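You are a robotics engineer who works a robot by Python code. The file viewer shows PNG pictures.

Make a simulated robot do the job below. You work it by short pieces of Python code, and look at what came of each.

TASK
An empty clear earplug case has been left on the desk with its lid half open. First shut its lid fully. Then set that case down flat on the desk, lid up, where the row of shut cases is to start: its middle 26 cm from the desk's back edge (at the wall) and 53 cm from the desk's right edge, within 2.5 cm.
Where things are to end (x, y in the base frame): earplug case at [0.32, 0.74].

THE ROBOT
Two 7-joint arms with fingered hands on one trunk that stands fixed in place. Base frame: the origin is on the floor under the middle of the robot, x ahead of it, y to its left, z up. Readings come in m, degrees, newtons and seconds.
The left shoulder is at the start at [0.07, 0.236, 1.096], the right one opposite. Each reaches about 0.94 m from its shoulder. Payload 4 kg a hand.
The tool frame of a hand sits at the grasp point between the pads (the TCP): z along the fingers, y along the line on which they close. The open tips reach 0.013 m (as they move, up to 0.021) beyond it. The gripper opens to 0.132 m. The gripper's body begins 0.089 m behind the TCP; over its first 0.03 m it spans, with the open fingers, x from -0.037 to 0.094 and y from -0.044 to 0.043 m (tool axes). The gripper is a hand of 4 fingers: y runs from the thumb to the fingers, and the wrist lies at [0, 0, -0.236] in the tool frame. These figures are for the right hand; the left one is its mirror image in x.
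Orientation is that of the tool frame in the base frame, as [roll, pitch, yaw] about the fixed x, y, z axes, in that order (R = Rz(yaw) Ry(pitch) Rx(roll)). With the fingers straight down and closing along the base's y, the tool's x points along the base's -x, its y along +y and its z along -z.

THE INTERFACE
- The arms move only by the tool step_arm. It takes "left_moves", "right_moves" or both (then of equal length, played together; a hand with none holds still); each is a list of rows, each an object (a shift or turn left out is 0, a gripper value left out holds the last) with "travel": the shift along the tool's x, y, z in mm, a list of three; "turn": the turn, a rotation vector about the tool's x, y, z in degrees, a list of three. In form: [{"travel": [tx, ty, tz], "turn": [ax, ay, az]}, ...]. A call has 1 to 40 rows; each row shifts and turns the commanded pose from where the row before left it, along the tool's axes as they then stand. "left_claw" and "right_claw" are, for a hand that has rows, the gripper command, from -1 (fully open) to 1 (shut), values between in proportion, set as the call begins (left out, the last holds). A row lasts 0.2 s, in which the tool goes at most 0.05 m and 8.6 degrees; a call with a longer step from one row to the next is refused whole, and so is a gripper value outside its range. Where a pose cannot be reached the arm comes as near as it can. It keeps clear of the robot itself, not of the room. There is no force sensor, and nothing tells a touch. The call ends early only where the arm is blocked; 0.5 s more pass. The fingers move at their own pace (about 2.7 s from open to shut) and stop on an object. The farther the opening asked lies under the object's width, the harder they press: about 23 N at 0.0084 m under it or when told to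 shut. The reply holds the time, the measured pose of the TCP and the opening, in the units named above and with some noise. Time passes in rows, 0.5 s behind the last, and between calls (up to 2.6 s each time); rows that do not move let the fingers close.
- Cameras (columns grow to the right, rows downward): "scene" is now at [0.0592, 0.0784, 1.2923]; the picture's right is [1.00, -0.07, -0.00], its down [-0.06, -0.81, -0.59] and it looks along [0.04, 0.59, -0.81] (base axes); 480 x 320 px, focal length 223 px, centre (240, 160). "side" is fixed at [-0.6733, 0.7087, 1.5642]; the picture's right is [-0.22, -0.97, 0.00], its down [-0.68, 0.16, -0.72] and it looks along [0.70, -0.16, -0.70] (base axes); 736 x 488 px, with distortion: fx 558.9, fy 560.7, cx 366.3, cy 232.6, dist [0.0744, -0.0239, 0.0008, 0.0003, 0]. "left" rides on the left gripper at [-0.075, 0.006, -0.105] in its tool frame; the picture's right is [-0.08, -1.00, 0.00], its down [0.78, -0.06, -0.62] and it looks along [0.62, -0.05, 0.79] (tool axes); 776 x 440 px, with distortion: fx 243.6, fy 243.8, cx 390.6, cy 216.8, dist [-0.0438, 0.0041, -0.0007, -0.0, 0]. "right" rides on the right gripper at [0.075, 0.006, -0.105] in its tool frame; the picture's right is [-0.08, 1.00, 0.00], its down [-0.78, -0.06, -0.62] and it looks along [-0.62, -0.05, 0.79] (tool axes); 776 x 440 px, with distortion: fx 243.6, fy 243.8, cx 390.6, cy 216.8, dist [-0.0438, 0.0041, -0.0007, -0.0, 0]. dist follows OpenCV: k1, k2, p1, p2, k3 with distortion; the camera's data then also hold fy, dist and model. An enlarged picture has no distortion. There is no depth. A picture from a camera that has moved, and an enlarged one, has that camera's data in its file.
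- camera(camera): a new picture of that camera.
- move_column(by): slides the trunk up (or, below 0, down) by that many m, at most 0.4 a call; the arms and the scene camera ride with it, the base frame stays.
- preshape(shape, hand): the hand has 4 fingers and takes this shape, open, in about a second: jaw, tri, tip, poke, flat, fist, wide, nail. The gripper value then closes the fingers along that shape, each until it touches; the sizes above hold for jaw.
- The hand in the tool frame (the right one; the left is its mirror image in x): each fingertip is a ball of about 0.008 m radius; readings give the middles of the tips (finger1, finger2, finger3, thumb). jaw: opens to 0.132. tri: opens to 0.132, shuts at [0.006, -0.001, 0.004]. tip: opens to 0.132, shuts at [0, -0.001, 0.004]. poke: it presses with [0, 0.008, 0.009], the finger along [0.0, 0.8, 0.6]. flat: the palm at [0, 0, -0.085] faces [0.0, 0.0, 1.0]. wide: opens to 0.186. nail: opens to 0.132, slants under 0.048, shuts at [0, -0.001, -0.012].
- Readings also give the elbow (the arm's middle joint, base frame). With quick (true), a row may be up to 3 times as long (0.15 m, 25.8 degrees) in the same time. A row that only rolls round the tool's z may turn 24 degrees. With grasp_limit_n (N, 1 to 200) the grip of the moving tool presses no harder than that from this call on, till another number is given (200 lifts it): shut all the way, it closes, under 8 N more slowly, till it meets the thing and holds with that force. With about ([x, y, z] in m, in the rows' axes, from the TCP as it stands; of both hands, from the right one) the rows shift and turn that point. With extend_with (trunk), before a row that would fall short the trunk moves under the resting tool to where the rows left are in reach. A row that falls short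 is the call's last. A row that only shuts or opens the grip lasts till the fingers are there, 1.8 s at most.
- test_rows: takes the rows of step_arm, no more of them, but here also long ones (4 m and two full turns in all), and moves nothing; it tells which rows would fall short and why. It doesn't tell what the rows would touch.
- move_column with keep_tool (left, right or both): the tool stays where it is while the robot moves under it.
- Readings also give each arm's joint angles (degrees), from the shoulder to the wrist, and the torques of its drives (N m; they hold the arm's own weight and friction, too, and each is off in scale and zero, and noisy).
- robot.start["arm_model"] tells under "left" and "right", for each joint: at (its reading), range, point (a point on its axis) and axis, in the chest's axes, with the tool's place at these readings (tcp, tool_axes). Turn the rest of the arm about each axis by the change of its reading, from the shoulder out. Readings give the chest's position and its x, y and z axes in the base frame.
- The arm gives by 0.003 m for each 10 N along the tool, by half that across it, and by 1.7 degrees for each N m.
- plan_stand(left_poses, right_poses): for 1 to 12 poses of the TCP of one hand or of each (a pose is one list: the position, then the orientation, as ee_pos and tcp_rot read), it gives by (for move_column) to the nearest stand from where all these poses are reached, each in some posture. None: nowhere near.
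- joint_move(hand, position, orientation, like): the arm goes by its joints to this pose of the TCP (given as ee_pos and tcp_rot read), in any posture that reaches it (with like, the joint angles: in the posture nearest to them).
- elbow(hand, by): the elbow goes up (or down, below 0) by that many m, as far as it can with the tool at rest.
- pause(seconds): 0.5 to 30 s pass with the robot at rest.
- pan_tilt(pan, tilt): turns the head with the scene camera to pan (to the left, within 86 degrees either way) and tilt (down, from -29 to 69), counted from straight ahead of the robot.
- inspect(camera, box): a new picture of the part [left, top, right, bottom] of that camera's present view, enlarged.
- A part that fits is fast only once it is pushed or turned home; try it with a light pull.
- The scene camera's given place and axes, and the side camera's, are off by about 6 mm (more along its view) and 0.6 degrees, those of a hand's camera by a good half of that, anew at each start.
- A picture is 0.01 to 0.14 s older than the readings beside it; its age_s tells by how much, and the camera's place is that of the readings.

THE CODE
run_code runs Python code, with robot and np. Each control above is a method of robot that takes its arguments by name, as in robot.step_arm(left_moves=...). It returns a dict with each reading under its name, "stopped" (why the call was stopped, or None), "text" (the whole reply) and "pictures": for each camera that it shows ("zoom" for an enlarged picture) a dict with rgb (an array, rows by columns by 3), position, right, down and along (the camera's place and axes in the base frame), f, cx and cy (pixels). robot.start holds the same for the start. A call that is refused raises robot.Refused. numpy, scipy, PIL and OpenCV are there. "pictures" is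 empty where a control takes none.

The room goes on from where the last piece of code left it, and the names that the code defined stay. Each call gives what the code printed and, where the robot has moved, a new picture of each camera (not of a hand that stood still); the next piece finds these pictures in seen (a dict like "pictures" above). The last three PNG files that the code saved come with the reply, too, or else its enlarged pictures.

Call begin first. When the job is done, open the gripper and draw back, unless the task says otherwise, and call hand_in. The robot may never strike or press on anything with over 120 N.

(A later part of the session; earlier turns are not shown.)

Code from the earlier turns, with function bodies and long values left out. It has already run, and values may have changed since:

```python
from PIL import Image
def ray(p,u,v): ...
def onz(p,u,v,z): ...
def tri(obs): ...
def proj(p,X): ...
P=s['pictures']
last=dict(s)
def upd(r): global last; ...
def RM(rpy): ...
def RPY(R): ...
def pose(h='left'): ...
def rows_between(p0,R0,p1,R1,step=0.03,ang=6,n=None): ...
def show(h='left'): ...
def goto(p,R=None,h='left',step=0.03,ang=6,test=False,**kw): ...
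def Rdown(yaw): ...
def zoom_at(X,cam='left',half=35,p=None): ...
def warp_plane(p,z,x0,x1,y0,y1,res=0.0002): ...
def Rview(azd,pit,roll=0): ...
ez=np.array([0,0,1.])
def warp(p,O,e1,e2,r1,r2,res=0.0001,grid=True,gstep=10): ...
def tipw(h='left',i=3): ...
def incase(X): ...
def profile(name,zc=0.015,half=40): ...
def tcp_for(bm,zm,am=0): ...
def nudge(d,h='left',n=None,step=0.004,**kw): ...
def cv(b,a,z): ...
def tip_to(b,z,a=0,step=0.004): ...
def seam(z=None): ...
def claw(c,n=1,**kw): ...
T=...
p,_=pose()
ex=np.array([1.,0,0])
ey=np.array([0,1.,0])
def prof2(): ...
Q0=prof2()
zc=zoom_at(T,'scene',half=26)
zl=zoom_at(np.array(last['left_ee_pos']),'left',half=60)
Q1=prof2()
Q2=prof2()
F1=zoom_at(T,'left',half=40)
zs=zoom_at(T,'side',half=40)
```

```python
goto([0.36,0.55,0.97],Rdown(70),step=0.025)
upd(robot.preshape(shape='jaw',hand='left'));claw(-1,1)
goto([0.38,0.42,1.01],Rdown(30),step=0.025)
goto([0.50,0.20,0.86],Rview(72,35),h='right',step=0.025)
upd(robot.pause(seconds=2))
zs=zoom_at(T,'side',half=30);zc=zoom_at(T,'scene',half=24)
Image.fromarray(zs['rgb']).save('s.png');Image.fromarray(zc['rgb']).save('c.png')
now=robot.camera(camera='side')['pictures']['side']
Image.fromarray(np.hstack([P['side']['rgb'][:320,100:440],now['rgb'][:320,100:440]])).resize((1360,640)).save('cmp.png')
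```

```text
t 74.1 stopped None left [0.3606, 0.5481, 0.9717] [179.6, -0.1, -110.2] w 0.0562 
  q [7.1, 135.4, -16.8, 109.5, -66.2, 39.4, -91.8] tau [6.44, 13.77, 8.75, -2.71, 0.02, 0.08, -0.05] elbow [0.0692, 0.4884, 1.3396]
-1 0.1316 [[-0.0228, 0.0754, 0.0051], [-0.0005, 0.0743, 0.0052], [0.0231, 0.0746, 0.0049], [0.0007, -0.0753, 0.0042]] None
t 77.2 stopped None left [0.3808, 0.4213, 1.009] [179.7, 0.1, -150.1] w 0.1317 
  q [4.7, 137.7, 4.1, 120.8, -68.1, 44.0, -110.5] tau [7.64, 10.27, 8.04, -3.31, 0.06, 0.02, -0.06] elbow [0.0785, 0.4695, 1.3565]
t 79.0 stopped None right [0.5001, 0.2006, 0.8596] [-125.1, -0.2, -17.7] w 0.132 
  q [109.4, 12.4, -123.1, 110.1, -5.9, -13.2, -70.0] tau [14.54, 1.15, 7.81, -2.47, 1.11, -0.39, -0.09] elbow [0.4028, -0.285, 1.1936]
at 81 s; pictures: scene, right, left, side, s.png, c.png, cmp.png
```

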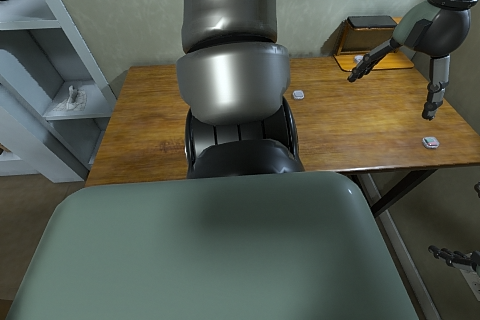

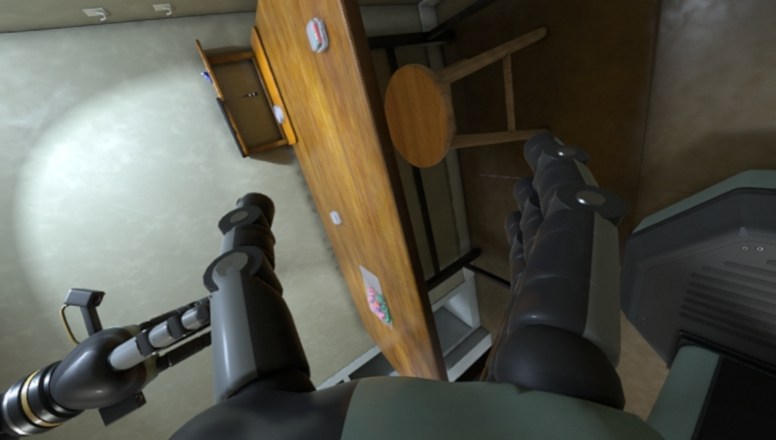

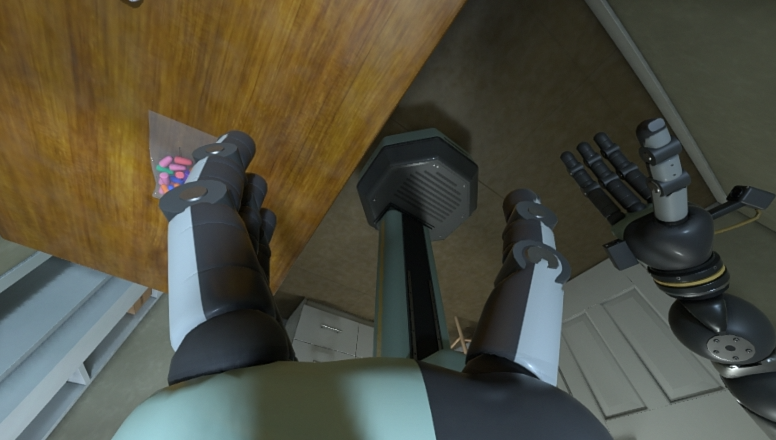

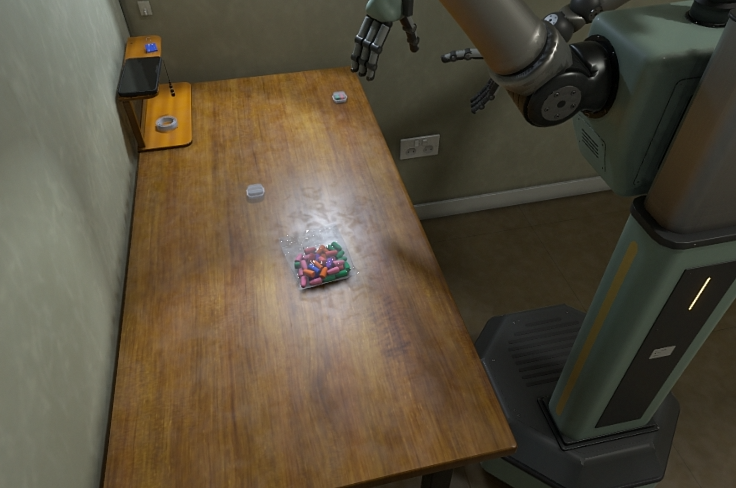

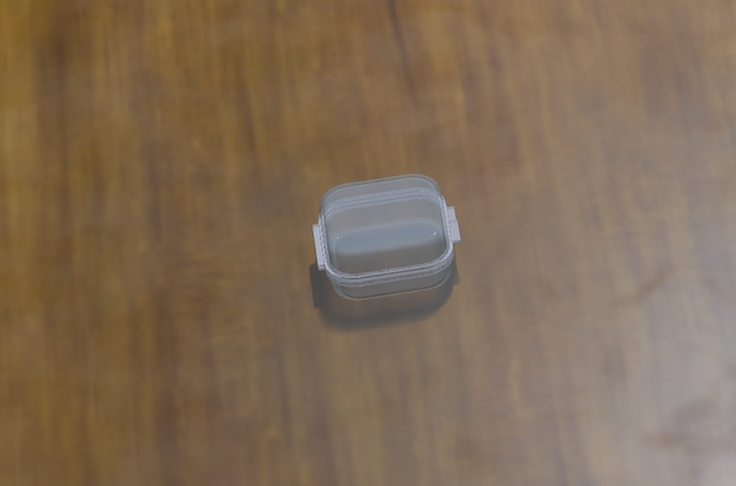

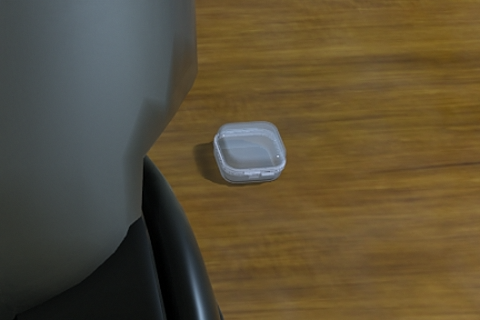

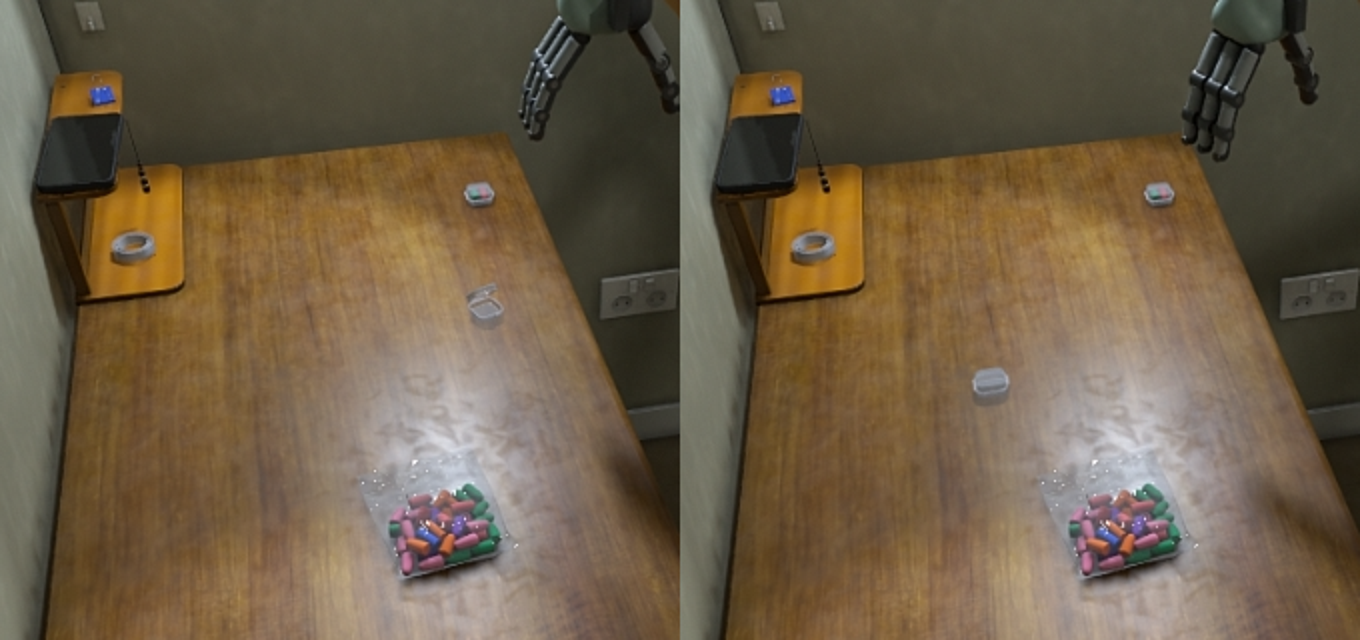

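Request:
hand_in()

```text
Handed in.
```

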